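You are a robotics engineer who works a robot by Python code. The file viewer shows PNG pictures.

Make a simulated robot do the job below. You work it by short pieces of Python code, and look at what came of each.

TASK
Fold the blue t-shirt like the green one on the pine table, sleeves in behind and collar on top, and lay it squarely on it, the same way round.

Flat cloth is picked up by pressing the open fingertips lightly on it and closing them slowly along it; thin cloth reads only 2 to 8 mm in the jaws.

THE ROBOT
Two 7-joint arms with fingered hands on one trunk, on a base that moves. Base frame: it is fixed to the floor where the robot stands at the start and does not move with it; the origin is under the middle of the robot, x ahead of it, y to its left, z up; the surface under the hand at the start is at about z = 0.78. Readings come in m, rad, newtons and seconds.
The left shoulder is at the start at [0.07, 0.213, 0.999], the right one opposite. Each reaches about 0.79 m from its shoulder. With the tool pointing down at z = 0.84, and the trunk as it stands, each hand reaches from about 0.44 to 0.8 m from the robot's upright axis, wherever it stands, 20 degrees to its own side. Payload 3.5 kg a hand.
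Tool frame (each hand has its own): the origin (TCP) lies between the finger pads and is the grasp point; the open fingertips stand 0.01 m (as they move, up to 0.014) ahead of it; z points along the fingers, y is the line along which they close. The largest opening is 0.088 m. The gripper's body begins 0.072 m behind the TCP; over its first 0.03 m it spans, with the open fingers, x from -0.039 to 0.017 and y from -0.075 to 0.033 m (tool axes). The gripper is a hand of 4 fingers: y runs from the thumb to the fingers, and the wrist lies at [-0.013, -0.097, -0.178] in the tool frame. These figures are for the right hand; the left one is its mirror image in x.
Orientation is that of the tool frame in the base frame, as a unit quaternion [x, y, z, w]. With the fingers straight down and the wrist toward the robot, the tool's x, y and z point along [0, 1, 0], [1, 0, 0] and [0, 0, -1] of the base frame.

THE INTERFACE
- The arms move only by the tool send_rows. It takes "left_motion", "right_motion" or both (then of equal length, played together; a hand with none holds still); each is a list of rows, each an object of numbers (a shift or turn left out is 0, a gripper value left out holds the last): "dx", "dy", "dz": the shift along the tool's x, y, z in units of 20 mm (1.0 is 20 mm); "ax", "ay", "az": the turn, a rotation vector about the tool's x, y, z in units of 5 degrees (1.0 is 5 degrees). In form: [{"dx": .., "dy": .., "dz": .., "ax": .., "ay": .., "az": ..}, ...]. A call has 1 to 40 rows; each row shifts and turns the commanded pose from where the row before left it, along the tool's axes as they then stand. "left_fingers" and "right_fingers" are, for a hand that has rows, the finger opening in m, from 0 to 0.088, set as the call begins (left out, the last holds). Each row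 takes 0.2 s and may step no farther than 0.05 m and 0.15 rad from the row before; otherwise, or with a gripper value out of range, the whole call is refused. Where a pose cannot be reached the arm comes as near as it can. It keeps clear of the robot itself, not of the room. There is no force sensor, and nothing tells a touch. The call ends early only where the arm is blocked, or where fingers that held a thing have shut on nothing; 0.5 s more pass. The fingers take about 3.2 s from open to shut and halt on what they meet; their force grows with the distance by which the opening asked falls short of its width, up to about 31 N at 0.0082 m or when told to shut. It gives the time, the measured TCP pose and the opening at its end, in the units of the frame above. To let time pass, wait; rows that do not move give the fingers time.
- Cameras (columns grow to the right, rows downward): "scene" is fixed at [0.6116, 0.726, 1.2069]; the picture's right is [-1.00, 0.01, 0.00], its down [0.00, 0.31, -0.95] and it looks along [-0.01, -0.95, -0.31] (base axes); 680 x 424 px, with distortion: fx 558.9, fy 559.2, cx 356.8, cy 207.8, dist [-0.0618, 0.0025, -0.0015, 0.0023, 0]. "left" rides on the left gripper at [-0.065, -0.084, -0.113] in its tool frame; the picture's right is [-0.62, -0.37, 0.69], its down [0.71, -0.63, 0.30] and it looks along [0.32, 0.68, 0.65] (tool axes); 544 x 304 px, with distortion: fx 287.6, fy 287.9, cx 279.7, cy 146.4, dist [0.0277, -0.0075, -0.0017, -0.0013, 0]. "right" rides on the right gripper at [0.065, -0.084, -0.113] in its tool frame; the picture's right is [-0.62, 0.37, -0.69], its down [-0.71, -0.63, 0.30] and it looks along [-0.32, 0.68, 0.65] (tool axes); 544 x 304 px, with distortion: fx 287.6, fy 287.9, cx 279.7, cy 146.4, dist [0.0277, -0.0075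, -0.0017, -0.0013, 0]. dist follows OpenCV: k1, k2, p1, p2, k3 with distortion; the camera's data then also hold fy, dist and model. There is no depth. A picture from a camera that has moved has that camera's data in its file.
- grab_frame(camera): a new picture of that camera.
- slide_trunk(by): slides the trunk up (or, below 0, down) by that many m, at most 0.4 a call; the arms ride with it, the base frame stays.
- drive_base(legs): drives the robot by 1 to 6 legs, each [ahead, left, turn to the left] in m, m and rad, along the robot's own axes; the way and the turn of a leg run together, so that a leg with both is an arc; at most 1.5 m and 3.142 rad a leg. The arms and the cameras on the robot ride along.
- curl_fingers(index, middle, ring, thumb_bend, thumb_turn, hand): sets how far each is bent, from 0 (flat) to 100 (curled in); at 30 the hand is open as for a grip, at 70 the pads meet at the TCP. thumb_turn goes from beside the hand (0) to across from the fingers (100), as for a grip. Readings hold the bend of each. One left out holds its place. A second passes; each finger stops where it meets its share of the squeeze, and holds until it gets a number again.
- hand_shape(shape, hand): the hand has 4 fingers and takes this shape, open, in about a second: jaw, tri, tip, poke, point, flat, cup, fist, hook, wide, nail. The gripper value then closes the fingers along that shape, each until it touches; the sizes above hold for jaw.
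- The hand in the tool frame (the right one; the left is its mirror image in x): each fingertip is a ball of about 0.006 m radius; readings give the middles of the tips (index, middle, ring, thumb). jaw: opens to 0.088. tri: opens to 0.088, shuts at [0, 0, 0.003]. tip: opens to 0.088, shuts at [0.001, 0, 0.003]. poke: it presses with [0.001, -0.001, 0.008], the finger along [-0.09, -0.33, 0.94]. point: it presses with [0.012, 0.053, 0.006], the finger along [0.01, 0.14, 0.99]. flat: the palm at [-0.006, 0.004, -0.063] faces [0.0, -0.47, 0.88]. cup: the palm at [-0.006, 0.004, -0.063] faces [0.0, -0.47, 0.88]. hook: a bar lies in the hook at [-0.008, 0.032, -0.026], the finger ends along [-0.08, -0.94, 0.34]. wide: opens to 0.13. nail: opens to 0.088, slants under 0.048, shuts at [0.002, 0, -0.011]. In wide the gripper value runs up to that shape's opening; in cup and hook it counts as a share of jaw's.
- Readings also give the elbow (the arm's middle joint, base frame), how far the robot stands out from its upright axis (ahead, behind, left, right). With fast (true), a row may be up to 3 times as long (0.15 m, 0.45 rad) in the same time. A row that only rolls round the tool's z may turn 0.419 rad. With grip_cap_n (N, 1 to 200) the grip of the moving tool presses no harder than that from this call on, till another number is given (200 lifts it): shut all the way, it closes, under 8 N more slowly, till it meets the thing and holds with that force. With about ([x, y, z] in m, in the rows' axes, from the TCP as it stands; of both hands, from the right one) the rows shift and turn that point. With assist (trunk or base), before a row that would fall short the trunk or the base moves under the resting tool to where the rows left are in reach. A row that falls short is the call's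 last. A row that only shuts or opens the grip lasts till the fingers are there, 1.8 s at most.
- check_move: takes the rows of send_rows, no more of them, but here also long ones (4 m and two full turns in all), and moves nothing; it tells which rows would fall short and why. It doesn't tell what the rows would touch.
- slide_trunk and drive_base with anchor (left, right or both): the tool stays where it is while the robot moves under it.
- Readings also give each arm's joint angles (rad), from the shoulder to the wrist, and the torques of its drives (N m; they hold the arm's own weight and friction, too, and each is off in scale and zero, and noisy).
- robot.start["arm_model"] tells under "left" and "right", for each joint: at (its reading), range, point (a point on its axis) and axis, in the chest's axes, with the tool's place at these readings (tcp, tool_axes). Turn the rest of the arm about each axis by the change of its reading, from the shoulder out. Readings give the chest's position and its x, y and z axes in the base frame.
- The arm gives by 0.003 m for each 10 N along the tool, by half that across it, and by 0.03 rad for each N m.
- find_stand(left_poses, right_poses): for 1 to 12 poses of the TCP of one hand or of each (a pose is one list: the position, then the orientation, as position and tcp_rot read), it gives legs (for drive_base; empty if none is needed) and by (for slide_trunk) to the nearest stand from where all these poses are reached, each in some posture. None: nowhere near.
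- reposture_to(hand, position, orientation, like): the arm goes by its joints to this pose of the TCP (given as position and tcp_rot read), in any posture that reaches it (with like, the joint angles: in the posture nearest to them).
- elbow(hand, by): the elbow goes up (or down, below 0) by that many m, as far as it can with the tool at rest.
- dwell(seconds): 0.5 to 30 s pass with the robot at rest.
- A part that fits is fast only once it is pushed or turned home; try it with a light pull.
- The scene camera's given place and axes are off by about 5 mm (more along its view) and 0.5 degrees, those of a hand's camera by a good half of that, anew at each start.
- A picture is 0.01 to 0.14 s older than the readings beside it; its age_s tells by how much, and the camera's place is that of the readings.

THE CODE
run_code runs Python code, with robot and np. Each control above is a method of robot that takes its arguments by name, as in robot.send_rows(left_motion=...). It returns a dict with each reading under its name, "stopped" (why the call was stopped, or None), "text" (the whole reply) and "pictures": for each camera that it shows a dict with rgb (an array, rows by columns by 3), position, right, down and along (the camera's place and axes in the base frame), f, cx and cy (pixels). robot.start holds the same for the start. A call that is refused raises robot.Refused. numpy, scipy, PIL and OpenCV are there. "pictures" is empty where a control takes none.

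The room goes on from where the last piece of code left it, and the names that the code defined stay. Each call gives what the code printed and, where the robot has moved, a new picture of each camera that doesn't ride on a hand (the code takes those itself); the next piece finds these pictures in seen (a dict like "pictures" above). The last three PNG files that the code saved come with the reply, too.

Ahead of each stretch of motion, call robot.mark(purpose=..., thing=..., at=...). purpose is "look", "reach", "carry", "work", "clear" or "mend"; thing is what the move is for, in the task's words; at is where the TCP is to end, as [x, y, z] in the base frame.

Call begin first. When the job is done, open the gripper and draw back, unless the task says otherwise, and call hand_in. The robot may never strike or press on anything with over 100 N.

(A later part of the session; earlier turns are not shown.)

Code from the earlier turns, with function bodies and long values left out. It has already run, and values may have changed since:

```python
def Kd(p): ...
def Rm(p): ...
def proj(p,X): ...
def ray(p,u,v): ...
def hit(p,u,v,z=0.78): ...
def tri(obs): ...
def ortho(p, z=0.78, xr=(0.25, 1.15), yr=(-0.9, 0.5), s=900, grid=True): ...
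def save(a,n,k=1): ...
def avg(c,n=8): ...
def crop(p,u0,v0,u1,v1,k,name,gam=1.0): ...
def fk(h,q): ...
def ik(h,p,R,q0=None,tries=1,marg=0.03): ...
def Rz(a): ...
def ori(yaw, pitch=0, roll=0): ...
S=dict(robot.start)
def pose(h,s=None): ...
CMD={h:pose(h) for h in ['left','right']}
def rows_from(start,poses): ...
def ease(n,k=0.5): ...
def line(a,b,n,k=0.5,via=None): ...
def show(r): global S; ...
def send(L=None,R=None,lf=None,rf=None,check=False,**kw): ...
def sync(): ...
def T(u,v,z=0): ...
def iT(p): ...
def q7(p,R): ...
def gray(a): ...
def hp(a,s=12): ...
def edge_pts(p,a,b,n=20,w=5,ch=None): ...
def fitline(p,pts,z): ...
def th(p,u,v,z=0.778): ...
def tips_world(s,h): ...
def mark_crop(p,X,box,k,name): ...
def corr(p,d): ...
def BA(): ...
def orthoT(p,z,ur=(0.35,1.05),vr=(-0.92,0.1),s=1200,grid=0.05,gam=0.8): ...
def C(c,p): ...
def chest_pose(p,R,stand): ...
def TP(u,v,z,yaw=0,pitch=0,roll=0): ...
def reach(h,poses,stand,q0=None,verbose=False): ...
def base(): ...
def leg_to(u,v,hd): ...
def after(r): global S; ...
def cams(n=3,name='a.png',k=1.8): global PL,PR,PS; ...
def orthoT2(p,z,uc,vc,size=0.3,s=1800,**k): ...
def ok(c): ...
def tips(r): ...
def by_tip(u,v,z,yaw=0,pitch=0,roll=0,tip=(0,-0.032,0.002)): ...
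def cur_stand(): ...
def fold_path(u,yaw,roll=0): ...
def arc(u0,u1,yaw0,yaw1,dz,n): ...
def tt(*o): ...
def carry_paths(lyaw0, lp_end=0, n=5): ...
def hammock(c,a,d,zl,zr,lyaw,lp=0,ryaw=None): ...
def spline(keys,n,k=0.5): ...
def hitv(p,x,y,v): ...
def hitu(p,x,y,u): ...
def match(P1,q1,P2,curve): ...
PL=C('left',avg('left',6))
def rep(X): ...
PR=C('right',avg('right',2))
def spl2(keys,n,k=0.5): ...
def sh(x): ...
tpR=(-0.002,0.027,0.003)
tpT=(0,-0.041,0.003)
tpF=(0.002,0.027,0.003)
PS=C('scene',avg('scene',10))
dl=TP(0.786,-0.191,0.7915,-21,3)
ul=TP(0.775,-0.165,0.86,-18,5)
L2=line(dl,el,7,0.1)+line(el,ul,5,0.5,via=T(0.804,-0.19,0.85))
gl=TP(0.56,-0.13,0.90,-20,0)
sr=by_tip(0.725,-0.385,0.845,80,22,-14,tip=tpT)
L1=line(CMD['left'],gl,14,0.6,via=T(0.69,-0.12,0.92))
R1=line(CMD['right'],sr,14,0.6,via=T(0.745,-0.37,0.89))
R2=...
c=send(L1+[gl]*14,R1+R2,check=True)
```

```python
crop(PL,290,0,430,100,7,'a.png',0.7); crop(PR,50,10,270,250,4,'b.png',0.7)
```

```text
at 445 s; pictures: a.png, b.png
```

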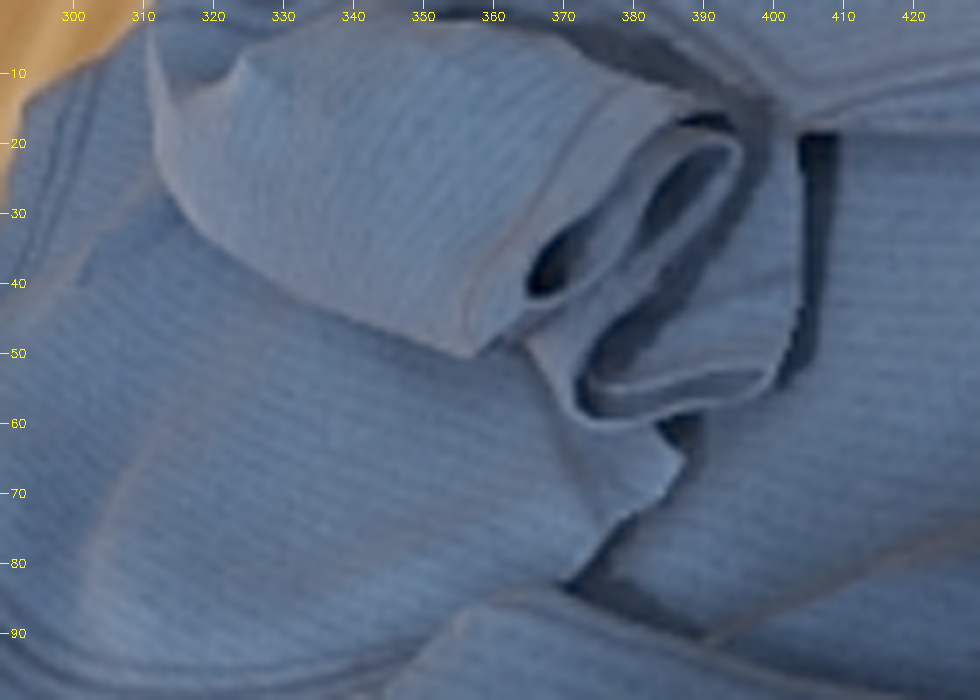

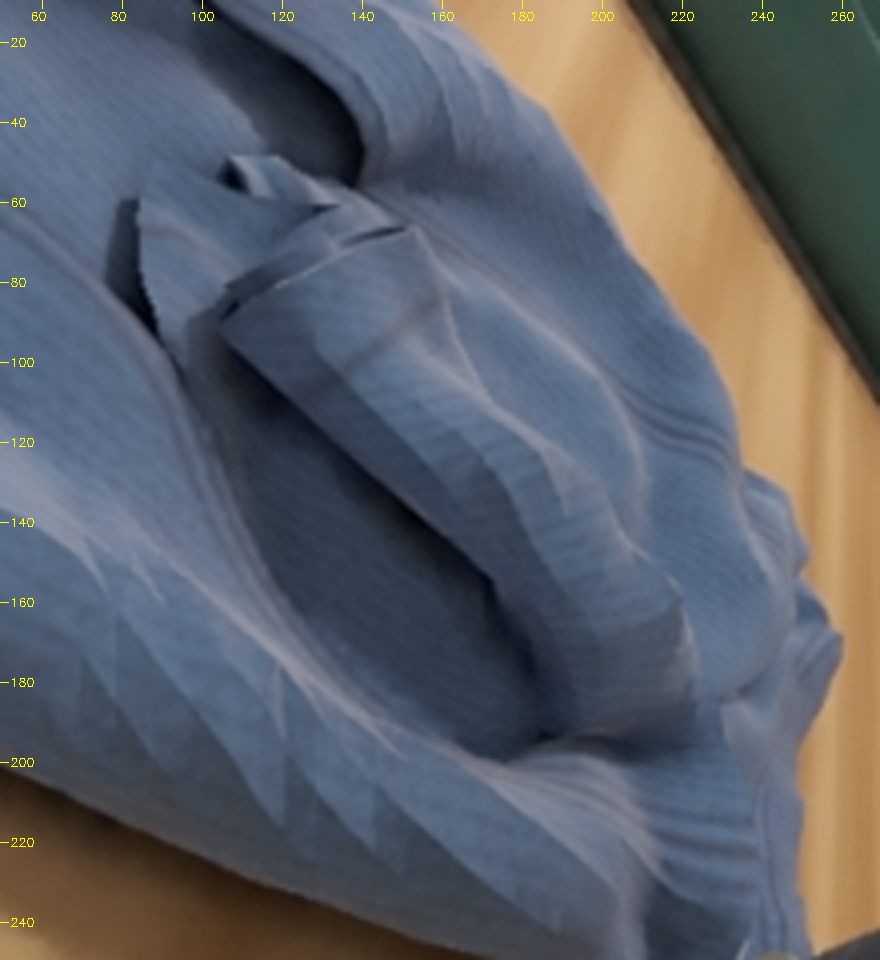

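```python
print('tip',tt((PL,357,50),(PR,153,66)), tt((PL,357,50),(PS,277,317)))
print('foldB cuff',tt((PL,391,14),(PR,104,90)))
print('foldB mid',tt((PL,396,21),(PR,107,80)))
print('foldA',tt((PL,374,59),(PR,134,61)))
print('low corner',tt((PL,401,54),(PR,86,59)),tt((PL,401,54),(PR,95,51)),tt((PL,401,54),(PS,296,319)))
print('stitch at top edge',tt((PL,355,45),(PR,161,84)))
print('ridge',tt((PL,324,8),(PR,218,160)),tt((PL,324,8),(PR,208,147)),tt((PL,324,8),(PR,188,124)))
print('left sleeve corner',tt((PL,387,65),(PR,107,49)))
crop(PS,185,275,315,345,8,'a.png',0.7)
```

```text
tip (array([ 0.6696, -0.2587,  0.8064]), array([0.0024, 0.0024])) (array([ 0.6726, -0.2608,  0.7979]), array([0.0019, 0.0019]))
foldB cuff (array([ 0.6585, -0.3011,  0.7988]), array([0.0017, 0.0017]))
foldB mid (array([ 0.6537, -0.295 ,  0.7979]), array([0.0049, 0.0049]))
foldA (array([ 0.6592, -0.2574,  0.7948]), array([0.0057, 0.0057]))
low corner (array([ 0.6433, -0.2718,  0.7804]), array([0.0047, 0.0047])) (array([ 0.641 , -0.2692,  0.7861]), array([0.0064, 0.0064])) (array([ 0.639 , -0.273 ,  0.7796]), array([0.0007, 0.0007]))
stitch at top edge (array([ 0.6796, -0.2647,  0.8044]), array([0.0039, 0.0039]))
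ridge (array([ 0.7348, -0.2963,  0.8187]), array([0.003, 0.003])) (array([ 0.7256, -0.2931,  0.8207]), array([0.0008, 0.0008])) (array([ 0.7095, -0.2885,  0.824 ]), array([0.0076, 0.0076]))
left sleeve corner (array([ 0.6466, -0.2568,  0.7863]), array([0.0043, 0.0043]))
at 445 s; pictures: a.png
```

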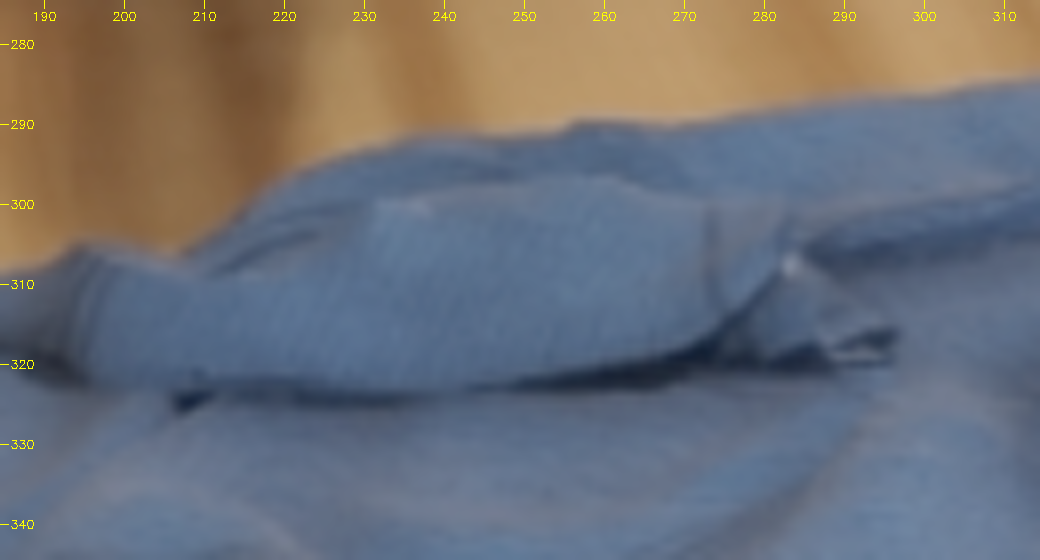

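```python
print(tpF,tpR)
fo=0.04
tf=(-0.002,fo/2+0.006,0.003)
pre=by_tip(0.700,-0.247,0.835,80,-18,0,tip=tf)
g0=by_tip(0.700,-0.250,0.801,80,-18,0,tip=tf)
g1=by_tip(0.699,-0.257,0.801,80,-18,0,tip=(-0.002,0.006,0.003))
print(iT(pre[0]),iT(g0[0]),iT(g1[0]))
Ra=line(CMD['right'],pre,9,0.5,via=T(0.71,-0.30,0.87))
Rb=line(pre,g0,4)
Rc=line(g0,g1,8,0.1)
e1=TP(0.715,-0.226,0.803,58,-10)
Rd=line(g1,e1,8,0.5,via=T(0.703,-0.245,0.835))
c=send(None,Ra+Rb+Rc+Rd,check=True); print(c['text'][:900])
```

```text
(0.002, 0.027, 0.003) (-0.002, 0.027, 0.003)
[ 0.69389749 -0.27009154  0.84588761] [ 0.69389749 -0.27309154  0.81188761] [ 0.69620047 -0.26135938  0.80570727]
every row is in reach
right fingertips at the last pose, as now bent (base frame): [[0.754, 0.065, 0.791], [0.767, 0.062, 0.792], [0.781, 0.059, 0.795], [0.741, -0.016, 0.807]]
at 445 s; pictures: scene
```

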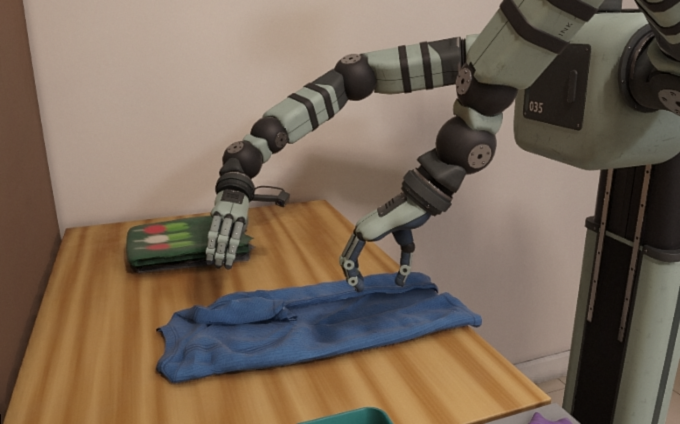

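```python
robot.mark(purpose='mend',thing='blue t-shirt right sleeve: pinch its edge to spread it',at=g0[0].round(3).tolist())
r=send(None,Ra+Rb[:2],rf=0.04)
cams(4,'a.png')
print([iT(t).round(4) for t in tips_world(S,'right')])
crop(PS,185,255,315,345,7,'b.png',0.7)
```

```text
t 448.6 stopped None base [0.1653, -0.1975, 0.335] chest z 1.161 out [0.66, 0.26, 0.37, 0.27]
left [0.5697 0.0638 0.8992] err mm [-1.7  0.4 -0.8] rot err [ 0.2 -0.3  0.4] w 0.0394 q [2.271, 0.335, 0.494, 2.185, 0.36, 0.449, -0.387] tq [11.74, -0.74, 2.95, -1.67, -0.38, 0.36, -0.03]
right [ 0.7457 -0.0251  0.8292] err mm [1.  0.6 0.3] rot err [0.1 0.1 0.1] w 0.0387 q [1.585, -0.143, 0.74, 0.538, 0.641, -0.824, -1.81] tq [17.24, 0.11, 2.37, -3.19, -0.27, 0.01, -0.08]
[array([ 0.6943, -0.2462,  0.8186]), array([ 0.7085, -0.2505,  0.818 ]), array([ 0.7223, -0.2515,  0.8213]), array([ 0.6903, -0.2969,  0.8341])]
at 449 s; pictures: scene, a.png, b.png
```

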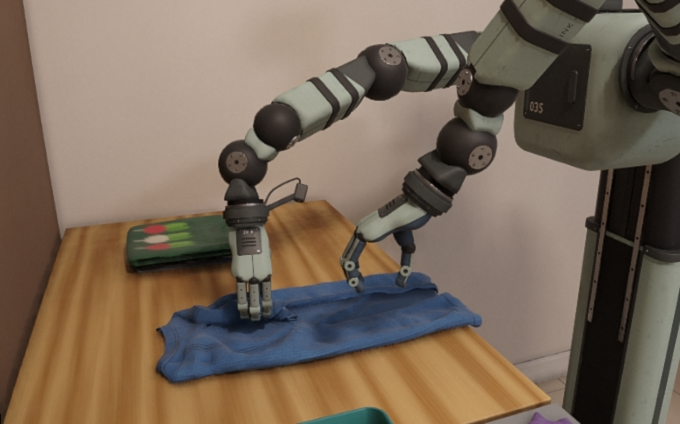

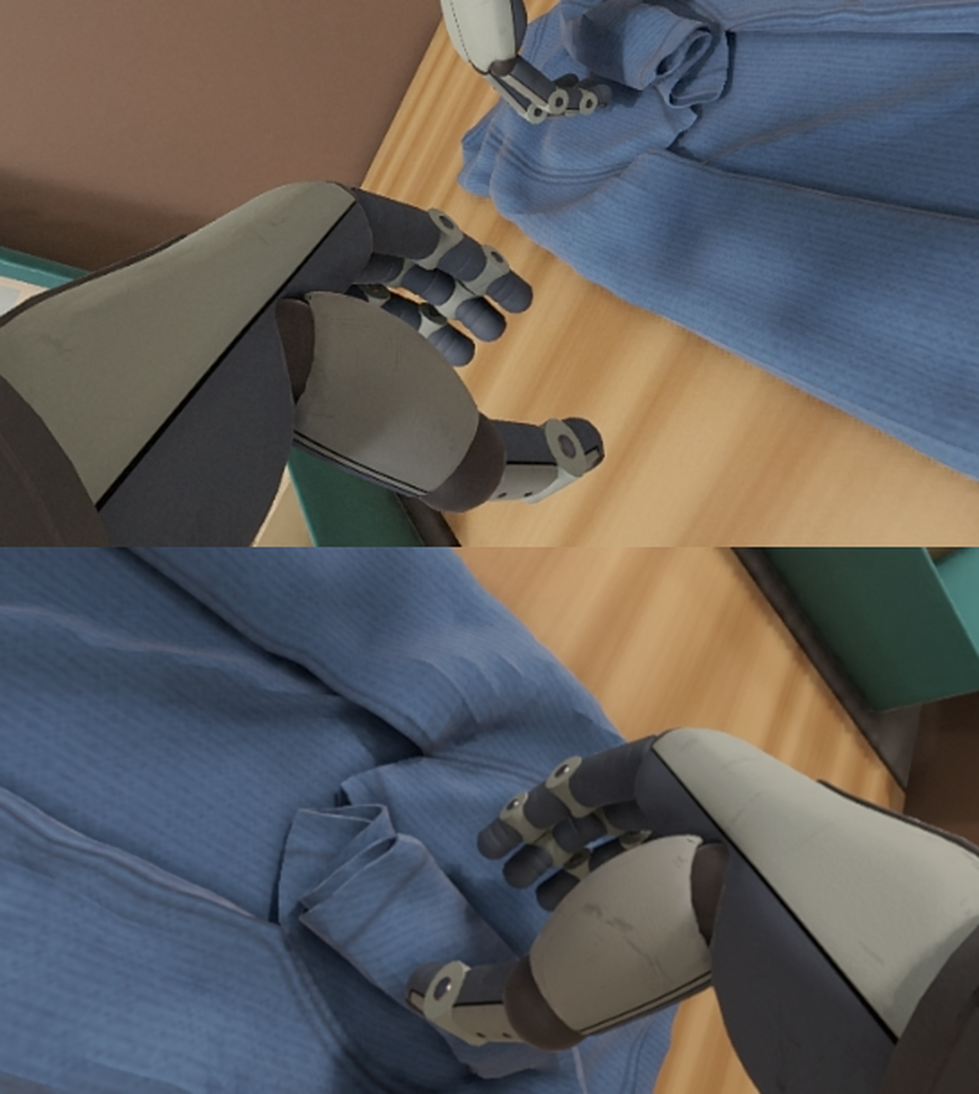

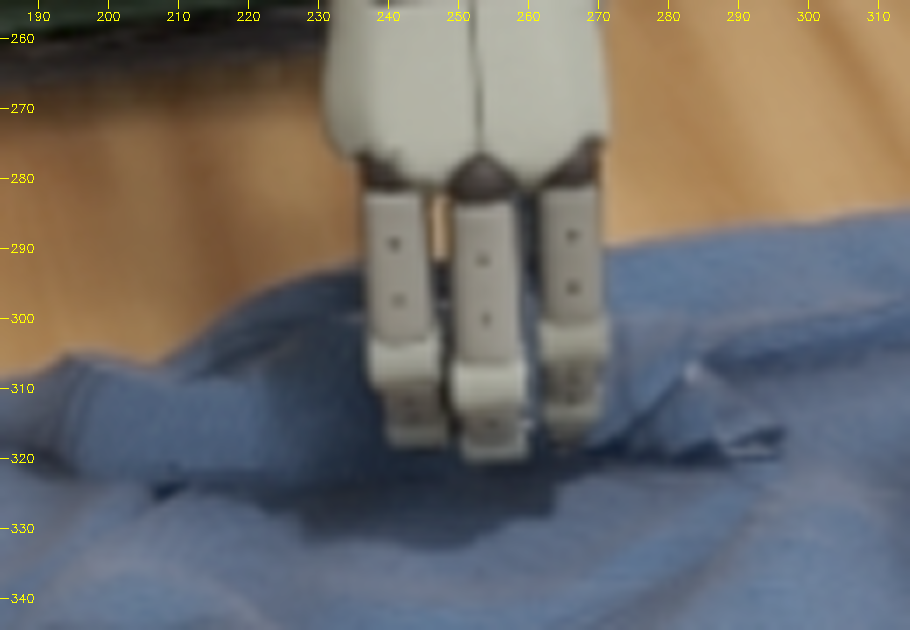

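```python
crop(PR,140,110,330,300,5,'a.png',0.7)
print('tip',tt((PL,357,50),(PR,221,159)),tt((PS,277,317),(PR,221,159)))
print('foldB',tt((PL,391,14),(PR,166,206)))
for q in [(240,172),(255,195),(270,212),(290,232)]:
    print(q,match(PR,q,PL,[(357,50),(343,46),(330,41),(320,33),(313,25),(311,10)]), iT(hit(PR,*q,0.80)).round(4))
```

```text
tip (array([ 0.6718, -0.2608,  0.7993]), array([0.0004, 0.0004])) (array([ 0.672 , -0.2602,  0.7965]), array([0.0003, 0.0003]))
foldB (array([ 0.6594, -0.3   ,  0.7962]), array([0.0023, 0.0023]))
(240, 172) (np.float64(2.8677700713242546e-05), array([ 0.6851, -0.2613,  0.8014]), array([346.8,  47.1])) [ 0.6856 -0.2609  0.8   ]
(255, 195) (np.float64(7.403704971634501e-06), array([ 0.7044, -0.266 ,  0.7951]), array([339.3,  44.6])) [ 0.702  -0.2672  0.8   ]
(270, 212) (np.float64(6.445284416339858e-05), array([ 0.7208, -0.2693,  0.7937]), array([331.2,  41.5])) [ 0.7171 -0.2706  0.8   ]
(290, 232) (np.float64(6.781340986920747e-05), array([ 0.7371, -0.2742,  0.8005]), array([320.4,  33.3])) [ 0.7376 -0.274   0.8   ]
at 449 s; pictures: a.png
```

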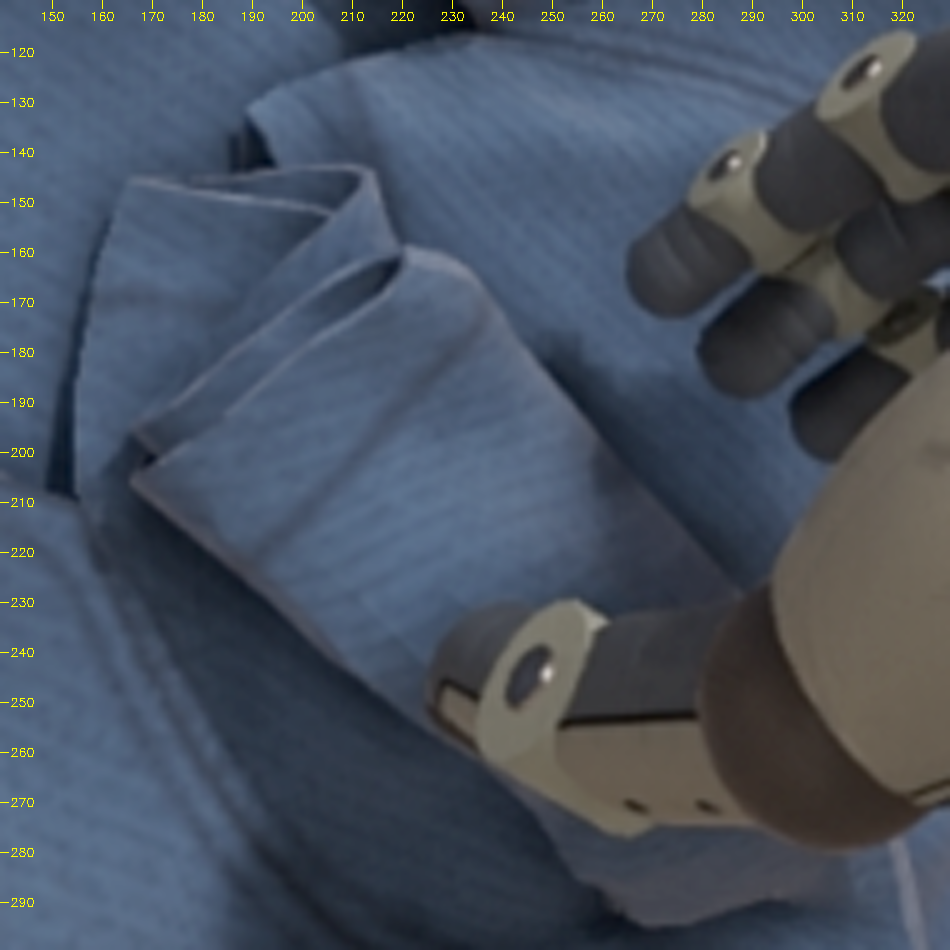

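```python
fo=0.026
tf=(-0.002,fo/2+0.006,0.003)
g0=by_tip(0.698,-0.256,0.797,80,-18,0,tip=tf)
g1=by_tip(0.697,-0.266,0.797,80,-18,0,tip=(-0.002,0.006,0.003))
r=send(None,line(CMD['right'],g0,4),rf=fo)
print([iT(t).round(4) for t in tips_world(S,'right')])
r=send(None,line(g0,g1,6,0.1)+[g1],rf=0.0)
m1=TP(0.700,-0.256,0.820,72,-16)
r=send(None,line(g1,m1,4))
cams(4,'a.png')
crop(PS,185,255,315,345,7,'b.png',0.7); crop(PL,270,0,430,110,6,'c.png',0.7)
```

```text
t 449.9 stopped None base [0.1653, -0.1975, 0.335] chest z 1.161 out [0.66, 0.26, 0.37, 0.27]
left [0.5697 0.0638 0.8992] err mm [-1.7  0.4 -0.8] rot err [ 0.2 -0.3  0.4] w 0.0394 q [2.271, 0.335, 0.494, 2.185, 0.36, 0.449, -0.387] tq [11.57, -0.84, 2.86, -1.84, -0.37, 0.35, -0.02]
right [ 0.7452 -0.0256  0.8056] err mm [ 1.   1.3 -0.1] rot err [0.1 0.1 0.2] w 0.0272 q [1.517, -0.169, 0.686, 0.463, 0.579, -0.846, -1.784] tq [17.89, 0.03, 1.98, -3.88, -0.26, 0.04, -0.06]
[array([ 0.6917, -0.2541,  0.7976]), array([ 0.7054, -0.2569,  0.7966]), array([ 0.7207, -0.2584,  0.8003]), array([ 0.6919, -0.2908,  0.8104])]
t 453.2 stopped None base [0.1653, -0.1975, 0.335] chest z 1.161 out [0.66, 0.26, 0.37, 0.27]
left [0.5697 0.0638 0.8993] err mm [-1.7  0.4 -0.7] rot err [ 0.2 -0.3  0.4] w 0.0394 q [2.271, 0.335, 0.494, 2.185, 0.36, 0.447, -0.387] tq [11.46, -0.76, 2.94, -1.76, -0.36, 0.35, -0.06]
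right [ 0.7454 -0.0243  0.802 ] err mm [0.8 0.1 0.3] rot err [0.1 0.  0.1] w 0.0 q [1.499, -0.183, 0.661, 0.429, 0.559, -0.864, -1.768] tq [16.7, -1.32, 1.85, -3.42, -0.35, -0.01, 0.02]
t 454.4 stopped None base [0.1653, -0.1975, 0.335] chest z 1.1606 out [0.66, 0.26, 0.37, 0.27]
left [0.5697 0.0639 0.8992] err mm [-1.7  0.5 -0.8] rot err [ 0.2 -0.3  0.4] w 0.0394 q [2.272, 0.335, 0.494, 2.185, 0.36, 0.447, -0.387] tq [11.61, -0.82, 2.71, -1.73, -0.33, 0.33, -0.01]
right [ 0.7461 -0.0085  0.8195] err mm [ 0.8  0.5 -0.5] rot err [0.  0.1 0.1] w 0.0 q [1.52, -0.187, 0.792, 0.422, 0.674, -0.778, -1.742] tq [16.69, -0.65, 1.9, -3.89, -0.44, -0.13, 0.02]
at 454 s; pictures: scene, a.png, b.png, c.png
```

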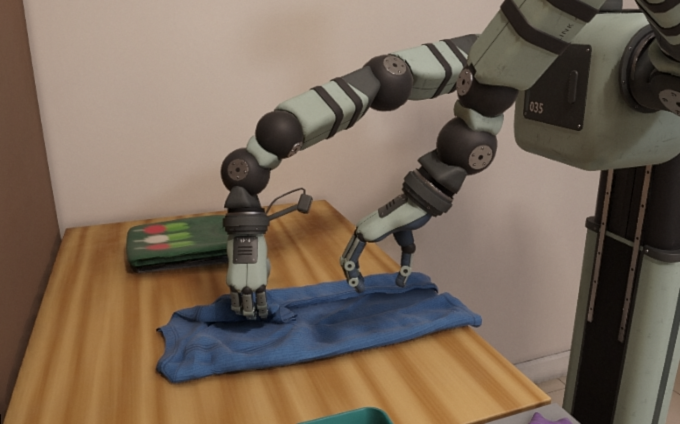

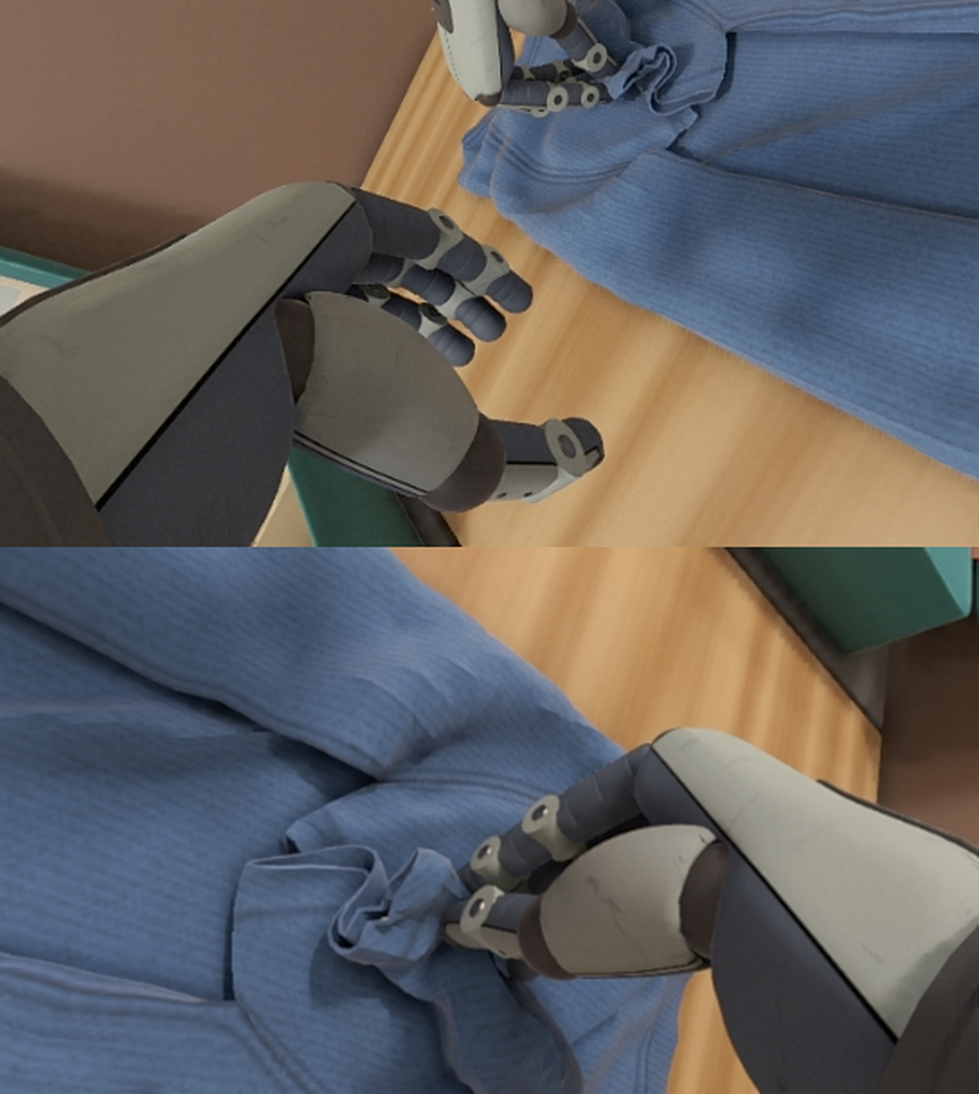

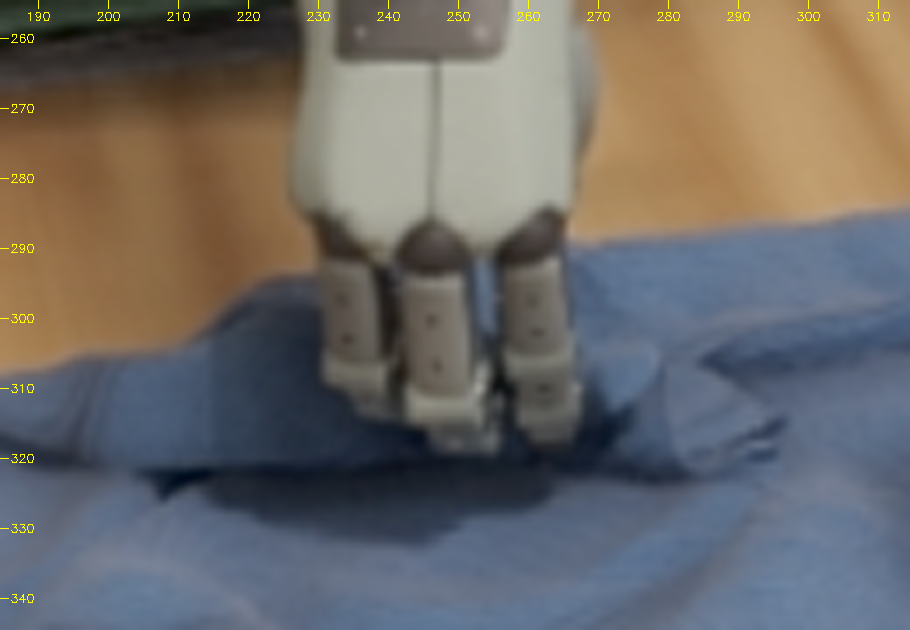

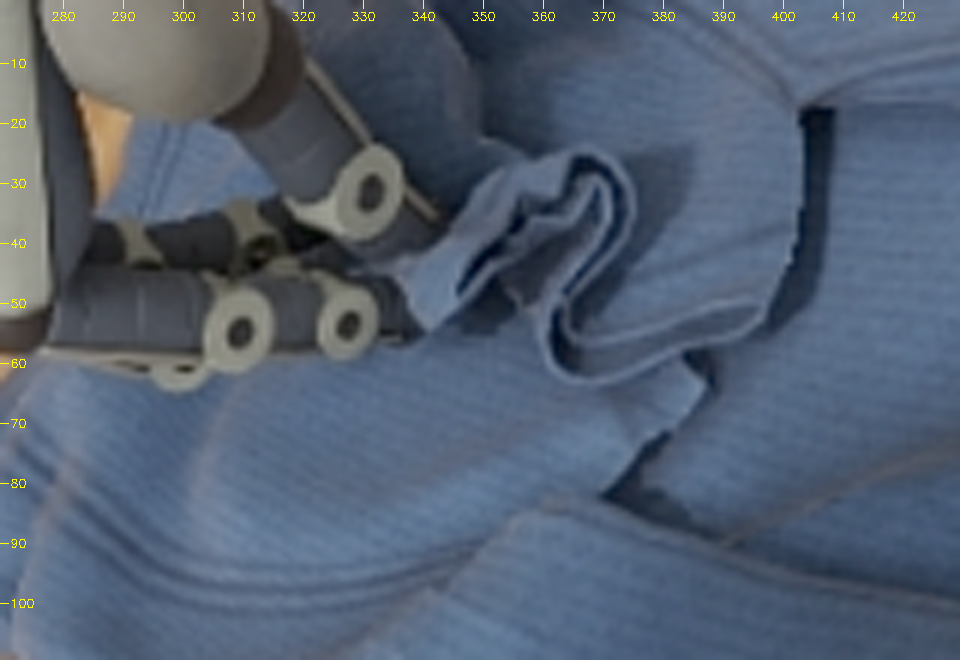

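```python
e1=TP(0.720,-0.228,0.806,56,-14)
robot.mark(purpose='mend',thing='blue t-shirt right sleeve: spread it flat',at=e1[0].round(3).tolist())
Rd=line(CMD['right'],e1,7,0.5,via=T(0.708,-0.238,0.822))
c=send(None,Rd,check=True); print(c['text'][:200])
if ok(c):
    r=send(None,Rd)
    cams(4,'a.png')
    crop(PS,145,255,315,385,5,'b.png',0.7); crop(PL,240,0,430,130,5,'c.png',0.7)
```

```text
every row is in reach
right fingertips at the last pose, as now bent (base frame): [[0.75, 0.029, 0.801], [0.764, 0.022, 0.802], [0.777, 0.017, 0.805], [0.753, 0.019, 0.804]]
t 456.8 stopped None base [0.1653, -0.1975, 0.335] chest z 1.1605 out [0.68, 0.26, 0.37, 0.28]
left [0.5697 0.0639 0.8992] err mm [-1.7  0.5 -0.8] rot err [ 0.2 -0.3  0.4] w 0.0394 q [2.272, 0.335, 0.494, 2.185, 0.361, 0.447, -0.386] tq [11.74, -0.76, 2.96, -1.56, -0.36, 0.36, -0.04]
right [0.7553 0.0249 0.8056] err mm [ 0.4  0.8 -0.4] rot err [ 0.1 -0.1  0.1] w 0.0 q [1.407, -0.298, 0.478, 0.215, 0.34, -0.848, -1.14] tq [17.21, -1.07, 1.3, -4.12, -0.28, 0.21, -0.03]
at 458 s; pictures: scene, a.png, b.png, c.png
```

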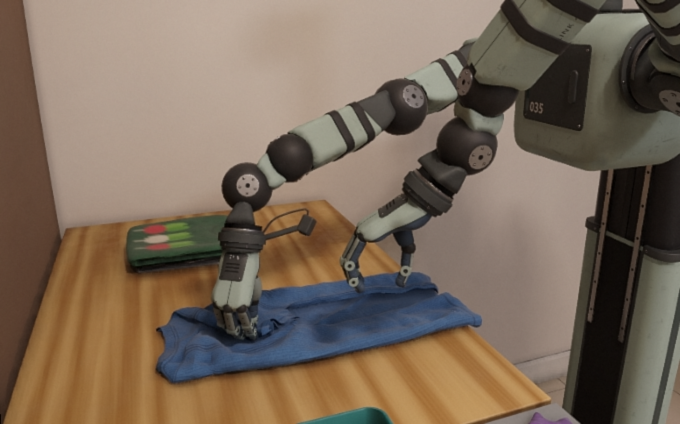

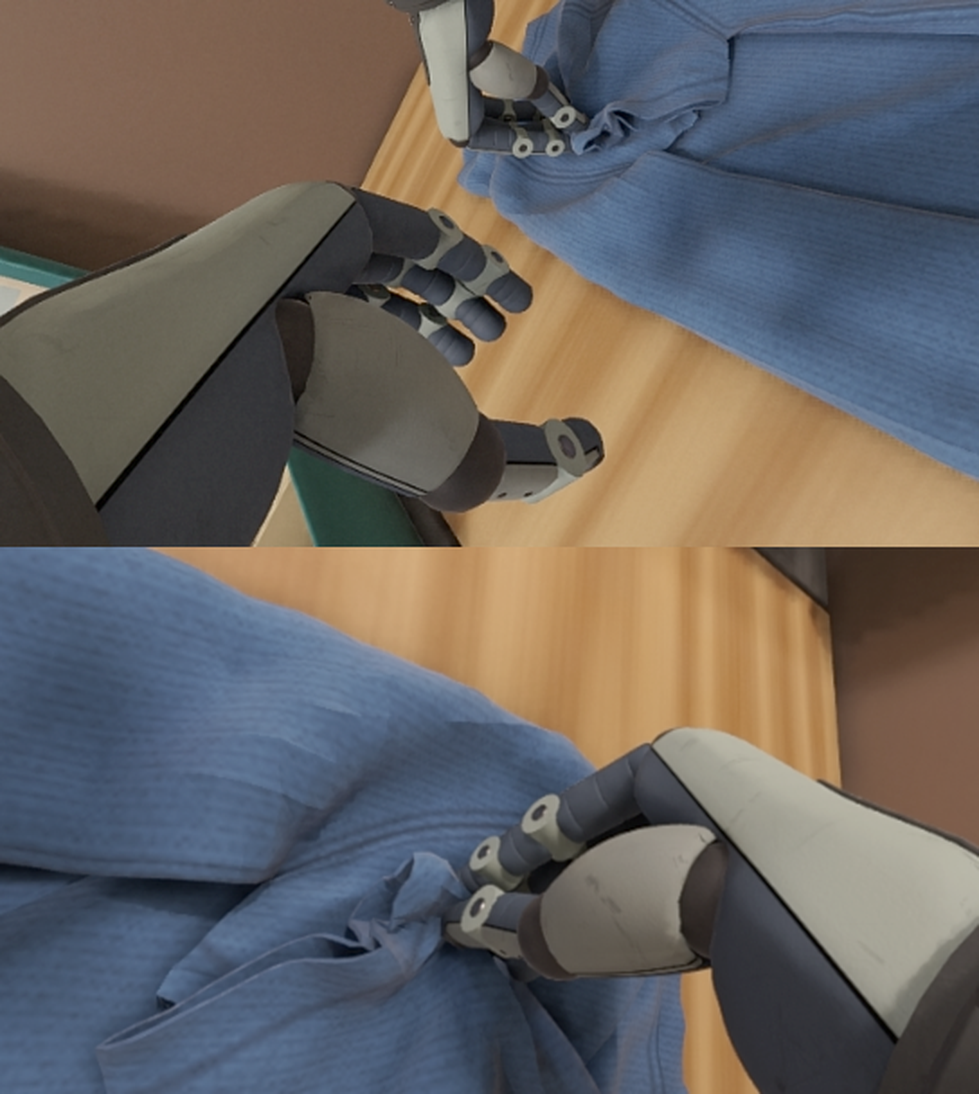

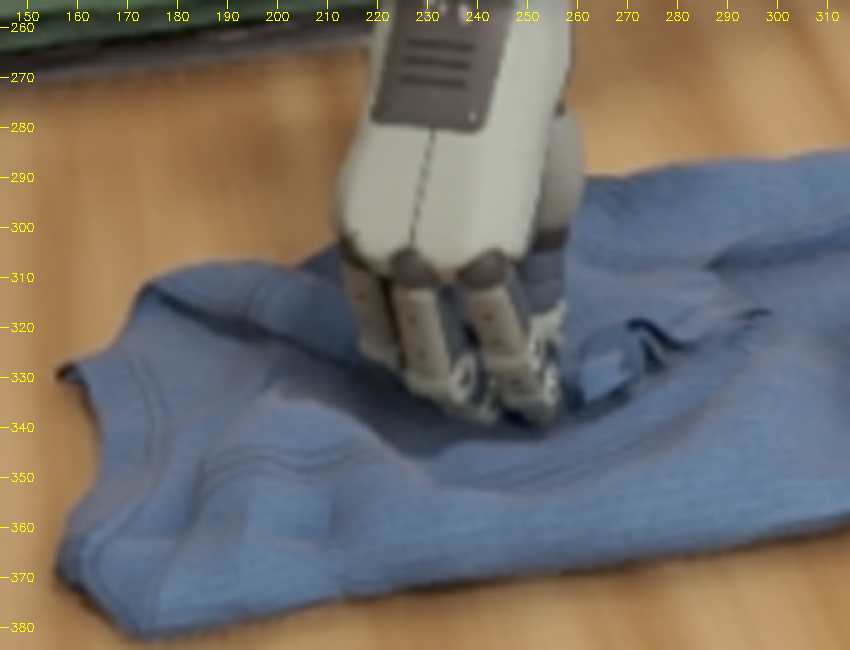

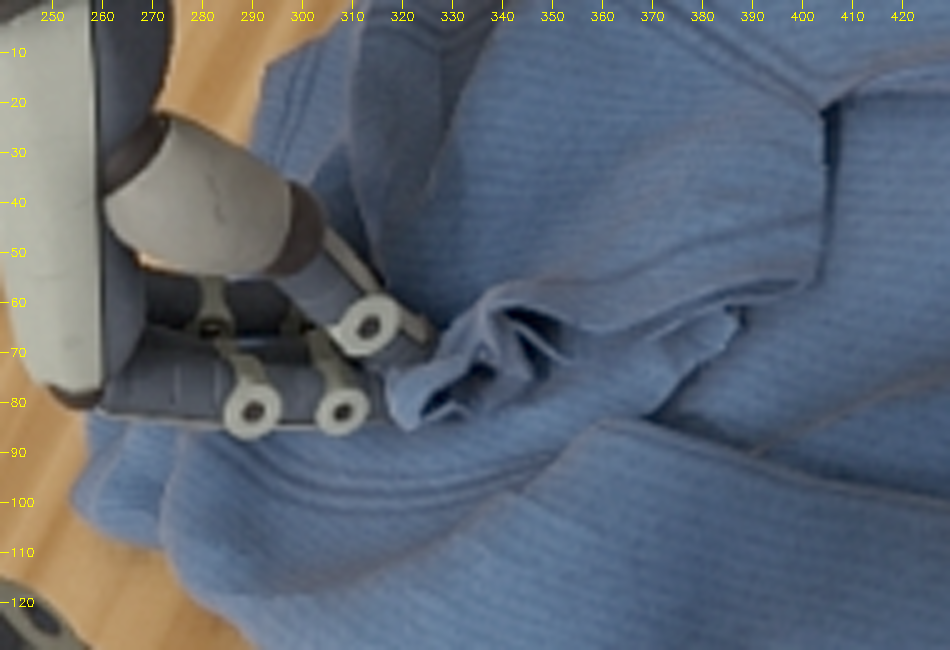

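```python
o1=TP(0.725,-0.215,0.803,60,-8)
o2=TP(0.722,-0.208,0.822,58,-4)
Ro=line(CMD['right'],o1,6,0.1)+line(o1,o2,3)
c=send(None,Ro,check=True); print(c['text'][:200])
if ok(c):
    robot.mark(purpose='clear',thing='blue t-shirt right sleeve',at=o2[0].round(3).tolist())
    r=send(None,Ro,rf=0.032)
    r=robot.slide_trunk(by=0.07); after(r)
    cams(4,'a.png')
    crop(PS,145,255,505,395,3,'b.png',0.7)
    save(np.hstack([orthoT(PL,0.79,(0.5,0.92),(-0.45,-0.08),1400),orthoT(PR,0.79,(0.5,0.92),(-0.45,-0.08),1400)]),'c.png')
```

```text
every row is in reach
right fingertips at the last pose, as now bent (base frame): [[0.745, 0.049, 0.818], [0.759, 0.043, 0.818], [0.772, 0.037, 0.821], [0.748, 0.039, 0.819]]
t 459.9 stopped None base [0.1653, -0.1975, 0.335] chest z 1.1613 out [0.68, 0.26, 0.37, 0.27]
left [0.5698 0.064  0.8992] err mm [-1.6  0.6 -0.8] rot err [ 0.2 -0.3  0.4] w 0.0394 q [2.271, 0.335, 0.494, 2.185, 0.36, 0.449, -0.387] tq [11.61, -0.97, 3.02, -1.64, -0.36, 0.36, -0.05]
right [0.7496 0.0436 0.8219] err mm [-0.5 -0.  -0.1] rot err [-0.1  0.2  0.2] w 0.033 q [1.587, -0.11, 0.695, 0.702, 0.244, -0.518, -1.178] tq [17.56, 0.24, 2.98, -3.61, -0.58, 0.19, -0.07]
t 461.3 stopped None base [0.1653, -0.1975, 0.335] chest z 1.2307 out [0.68, 0.26, 0.37, 0.27]
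left [0.5696 0.064  0.9691] err mm [0. 0. 0.] rot err [0. 0. 0.] w 0.0394 q [2.271, 0.344, 0.497, 2.185, 0.36, 0.442, -0.401] tq [11.81, -0.7, 3.06, -1.6, -0.4, 0.25, -0.04]
right [0.7494 0.0435 0.8919] err mm [0. 0. 0.] rot err [0. 0. 0.] w 0.033 q [1.602, -0.117, 0.639, 0.719, 0.187, -0.522, -1.115] tq [17.57, 0.32, 3.05, -3.89, -0.53, 0.22, 0.05]
base in table frame [ 0.09  -0.241  0.   ] -0.20591386311742
at 461 s; pictures: scene, a.png, b.png, c.png
```

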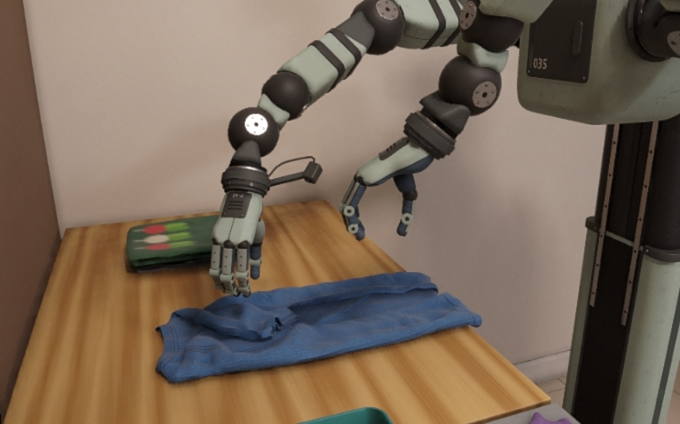

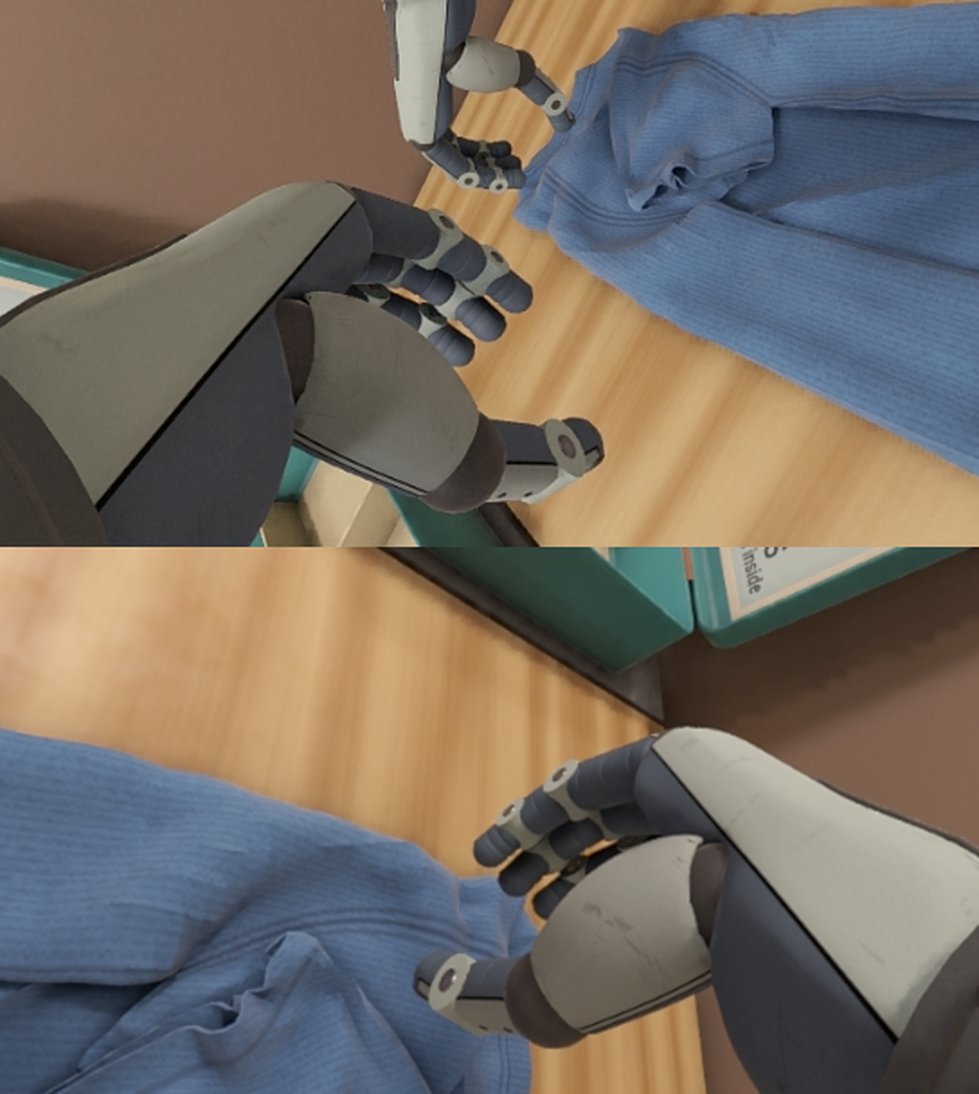

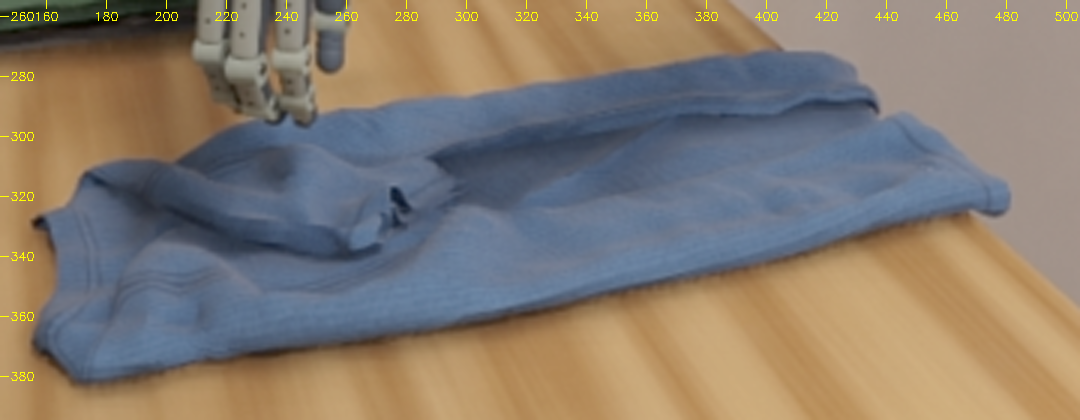

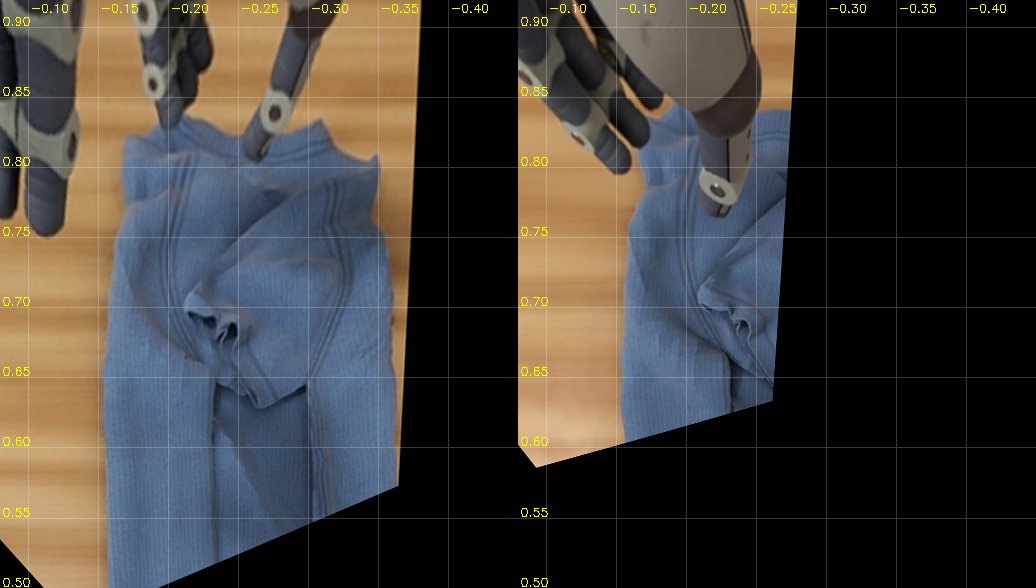

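```python
pl=TP(0.375,-0.185,0.86,-25,12); pr=TP(0.375,-0.340,0.86,25,12)
L1=line(CMD['left'],pl,16,0.6,via=T(0.43,-0.15,0.94)); R1=line(CMD['right'],pr,16,0.6,via=T(0.52,-0.36,0.93))
L2=line(pl,TP(0.38,-0.185,0.785,-25,25),4); R2=line(pr,TP(0.38,-0.34,0.785,25,25),4)
c=send(L1+L2,R1+R2,check=True); print(c['text'][:900])
```

```text
left hand would fall short: row 9, 10, 12, 13, 14, 15, 17, 18, 19, 20 (row 9: joint 4 at its end (1 is at the shoulder); short by 0.008 m and 0.0 rad; another posture of the arm reaches the last pose; with assist the robot looks for a place from which the rows are in reach)
right hand would fall short: row 16 (row 16: joint 4, 5, 7 at its end (1 is at the shoulder); short by 0.006 m and 0.017 rad; another posture of the arm reaches the last pose; with assist the robot looks for a place from which the rows are in reach)
left fingertips at the last pose, as now bent (base frame): [[0.444, -0.057, 0.794], [0.446, -0.043, 0.794], [0.446, -0.029, 0.796], [0.398, -0.048, 0.773]]
right fingertips at the last pose, as now bent (base frame): [[0.484, -0.175, 0.79], [0.494, -0.185, 0.79], [0.503, -0.196, 0.793], [0.458, -0.207, 0.772]]
at 461 s; pictures: scene
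```

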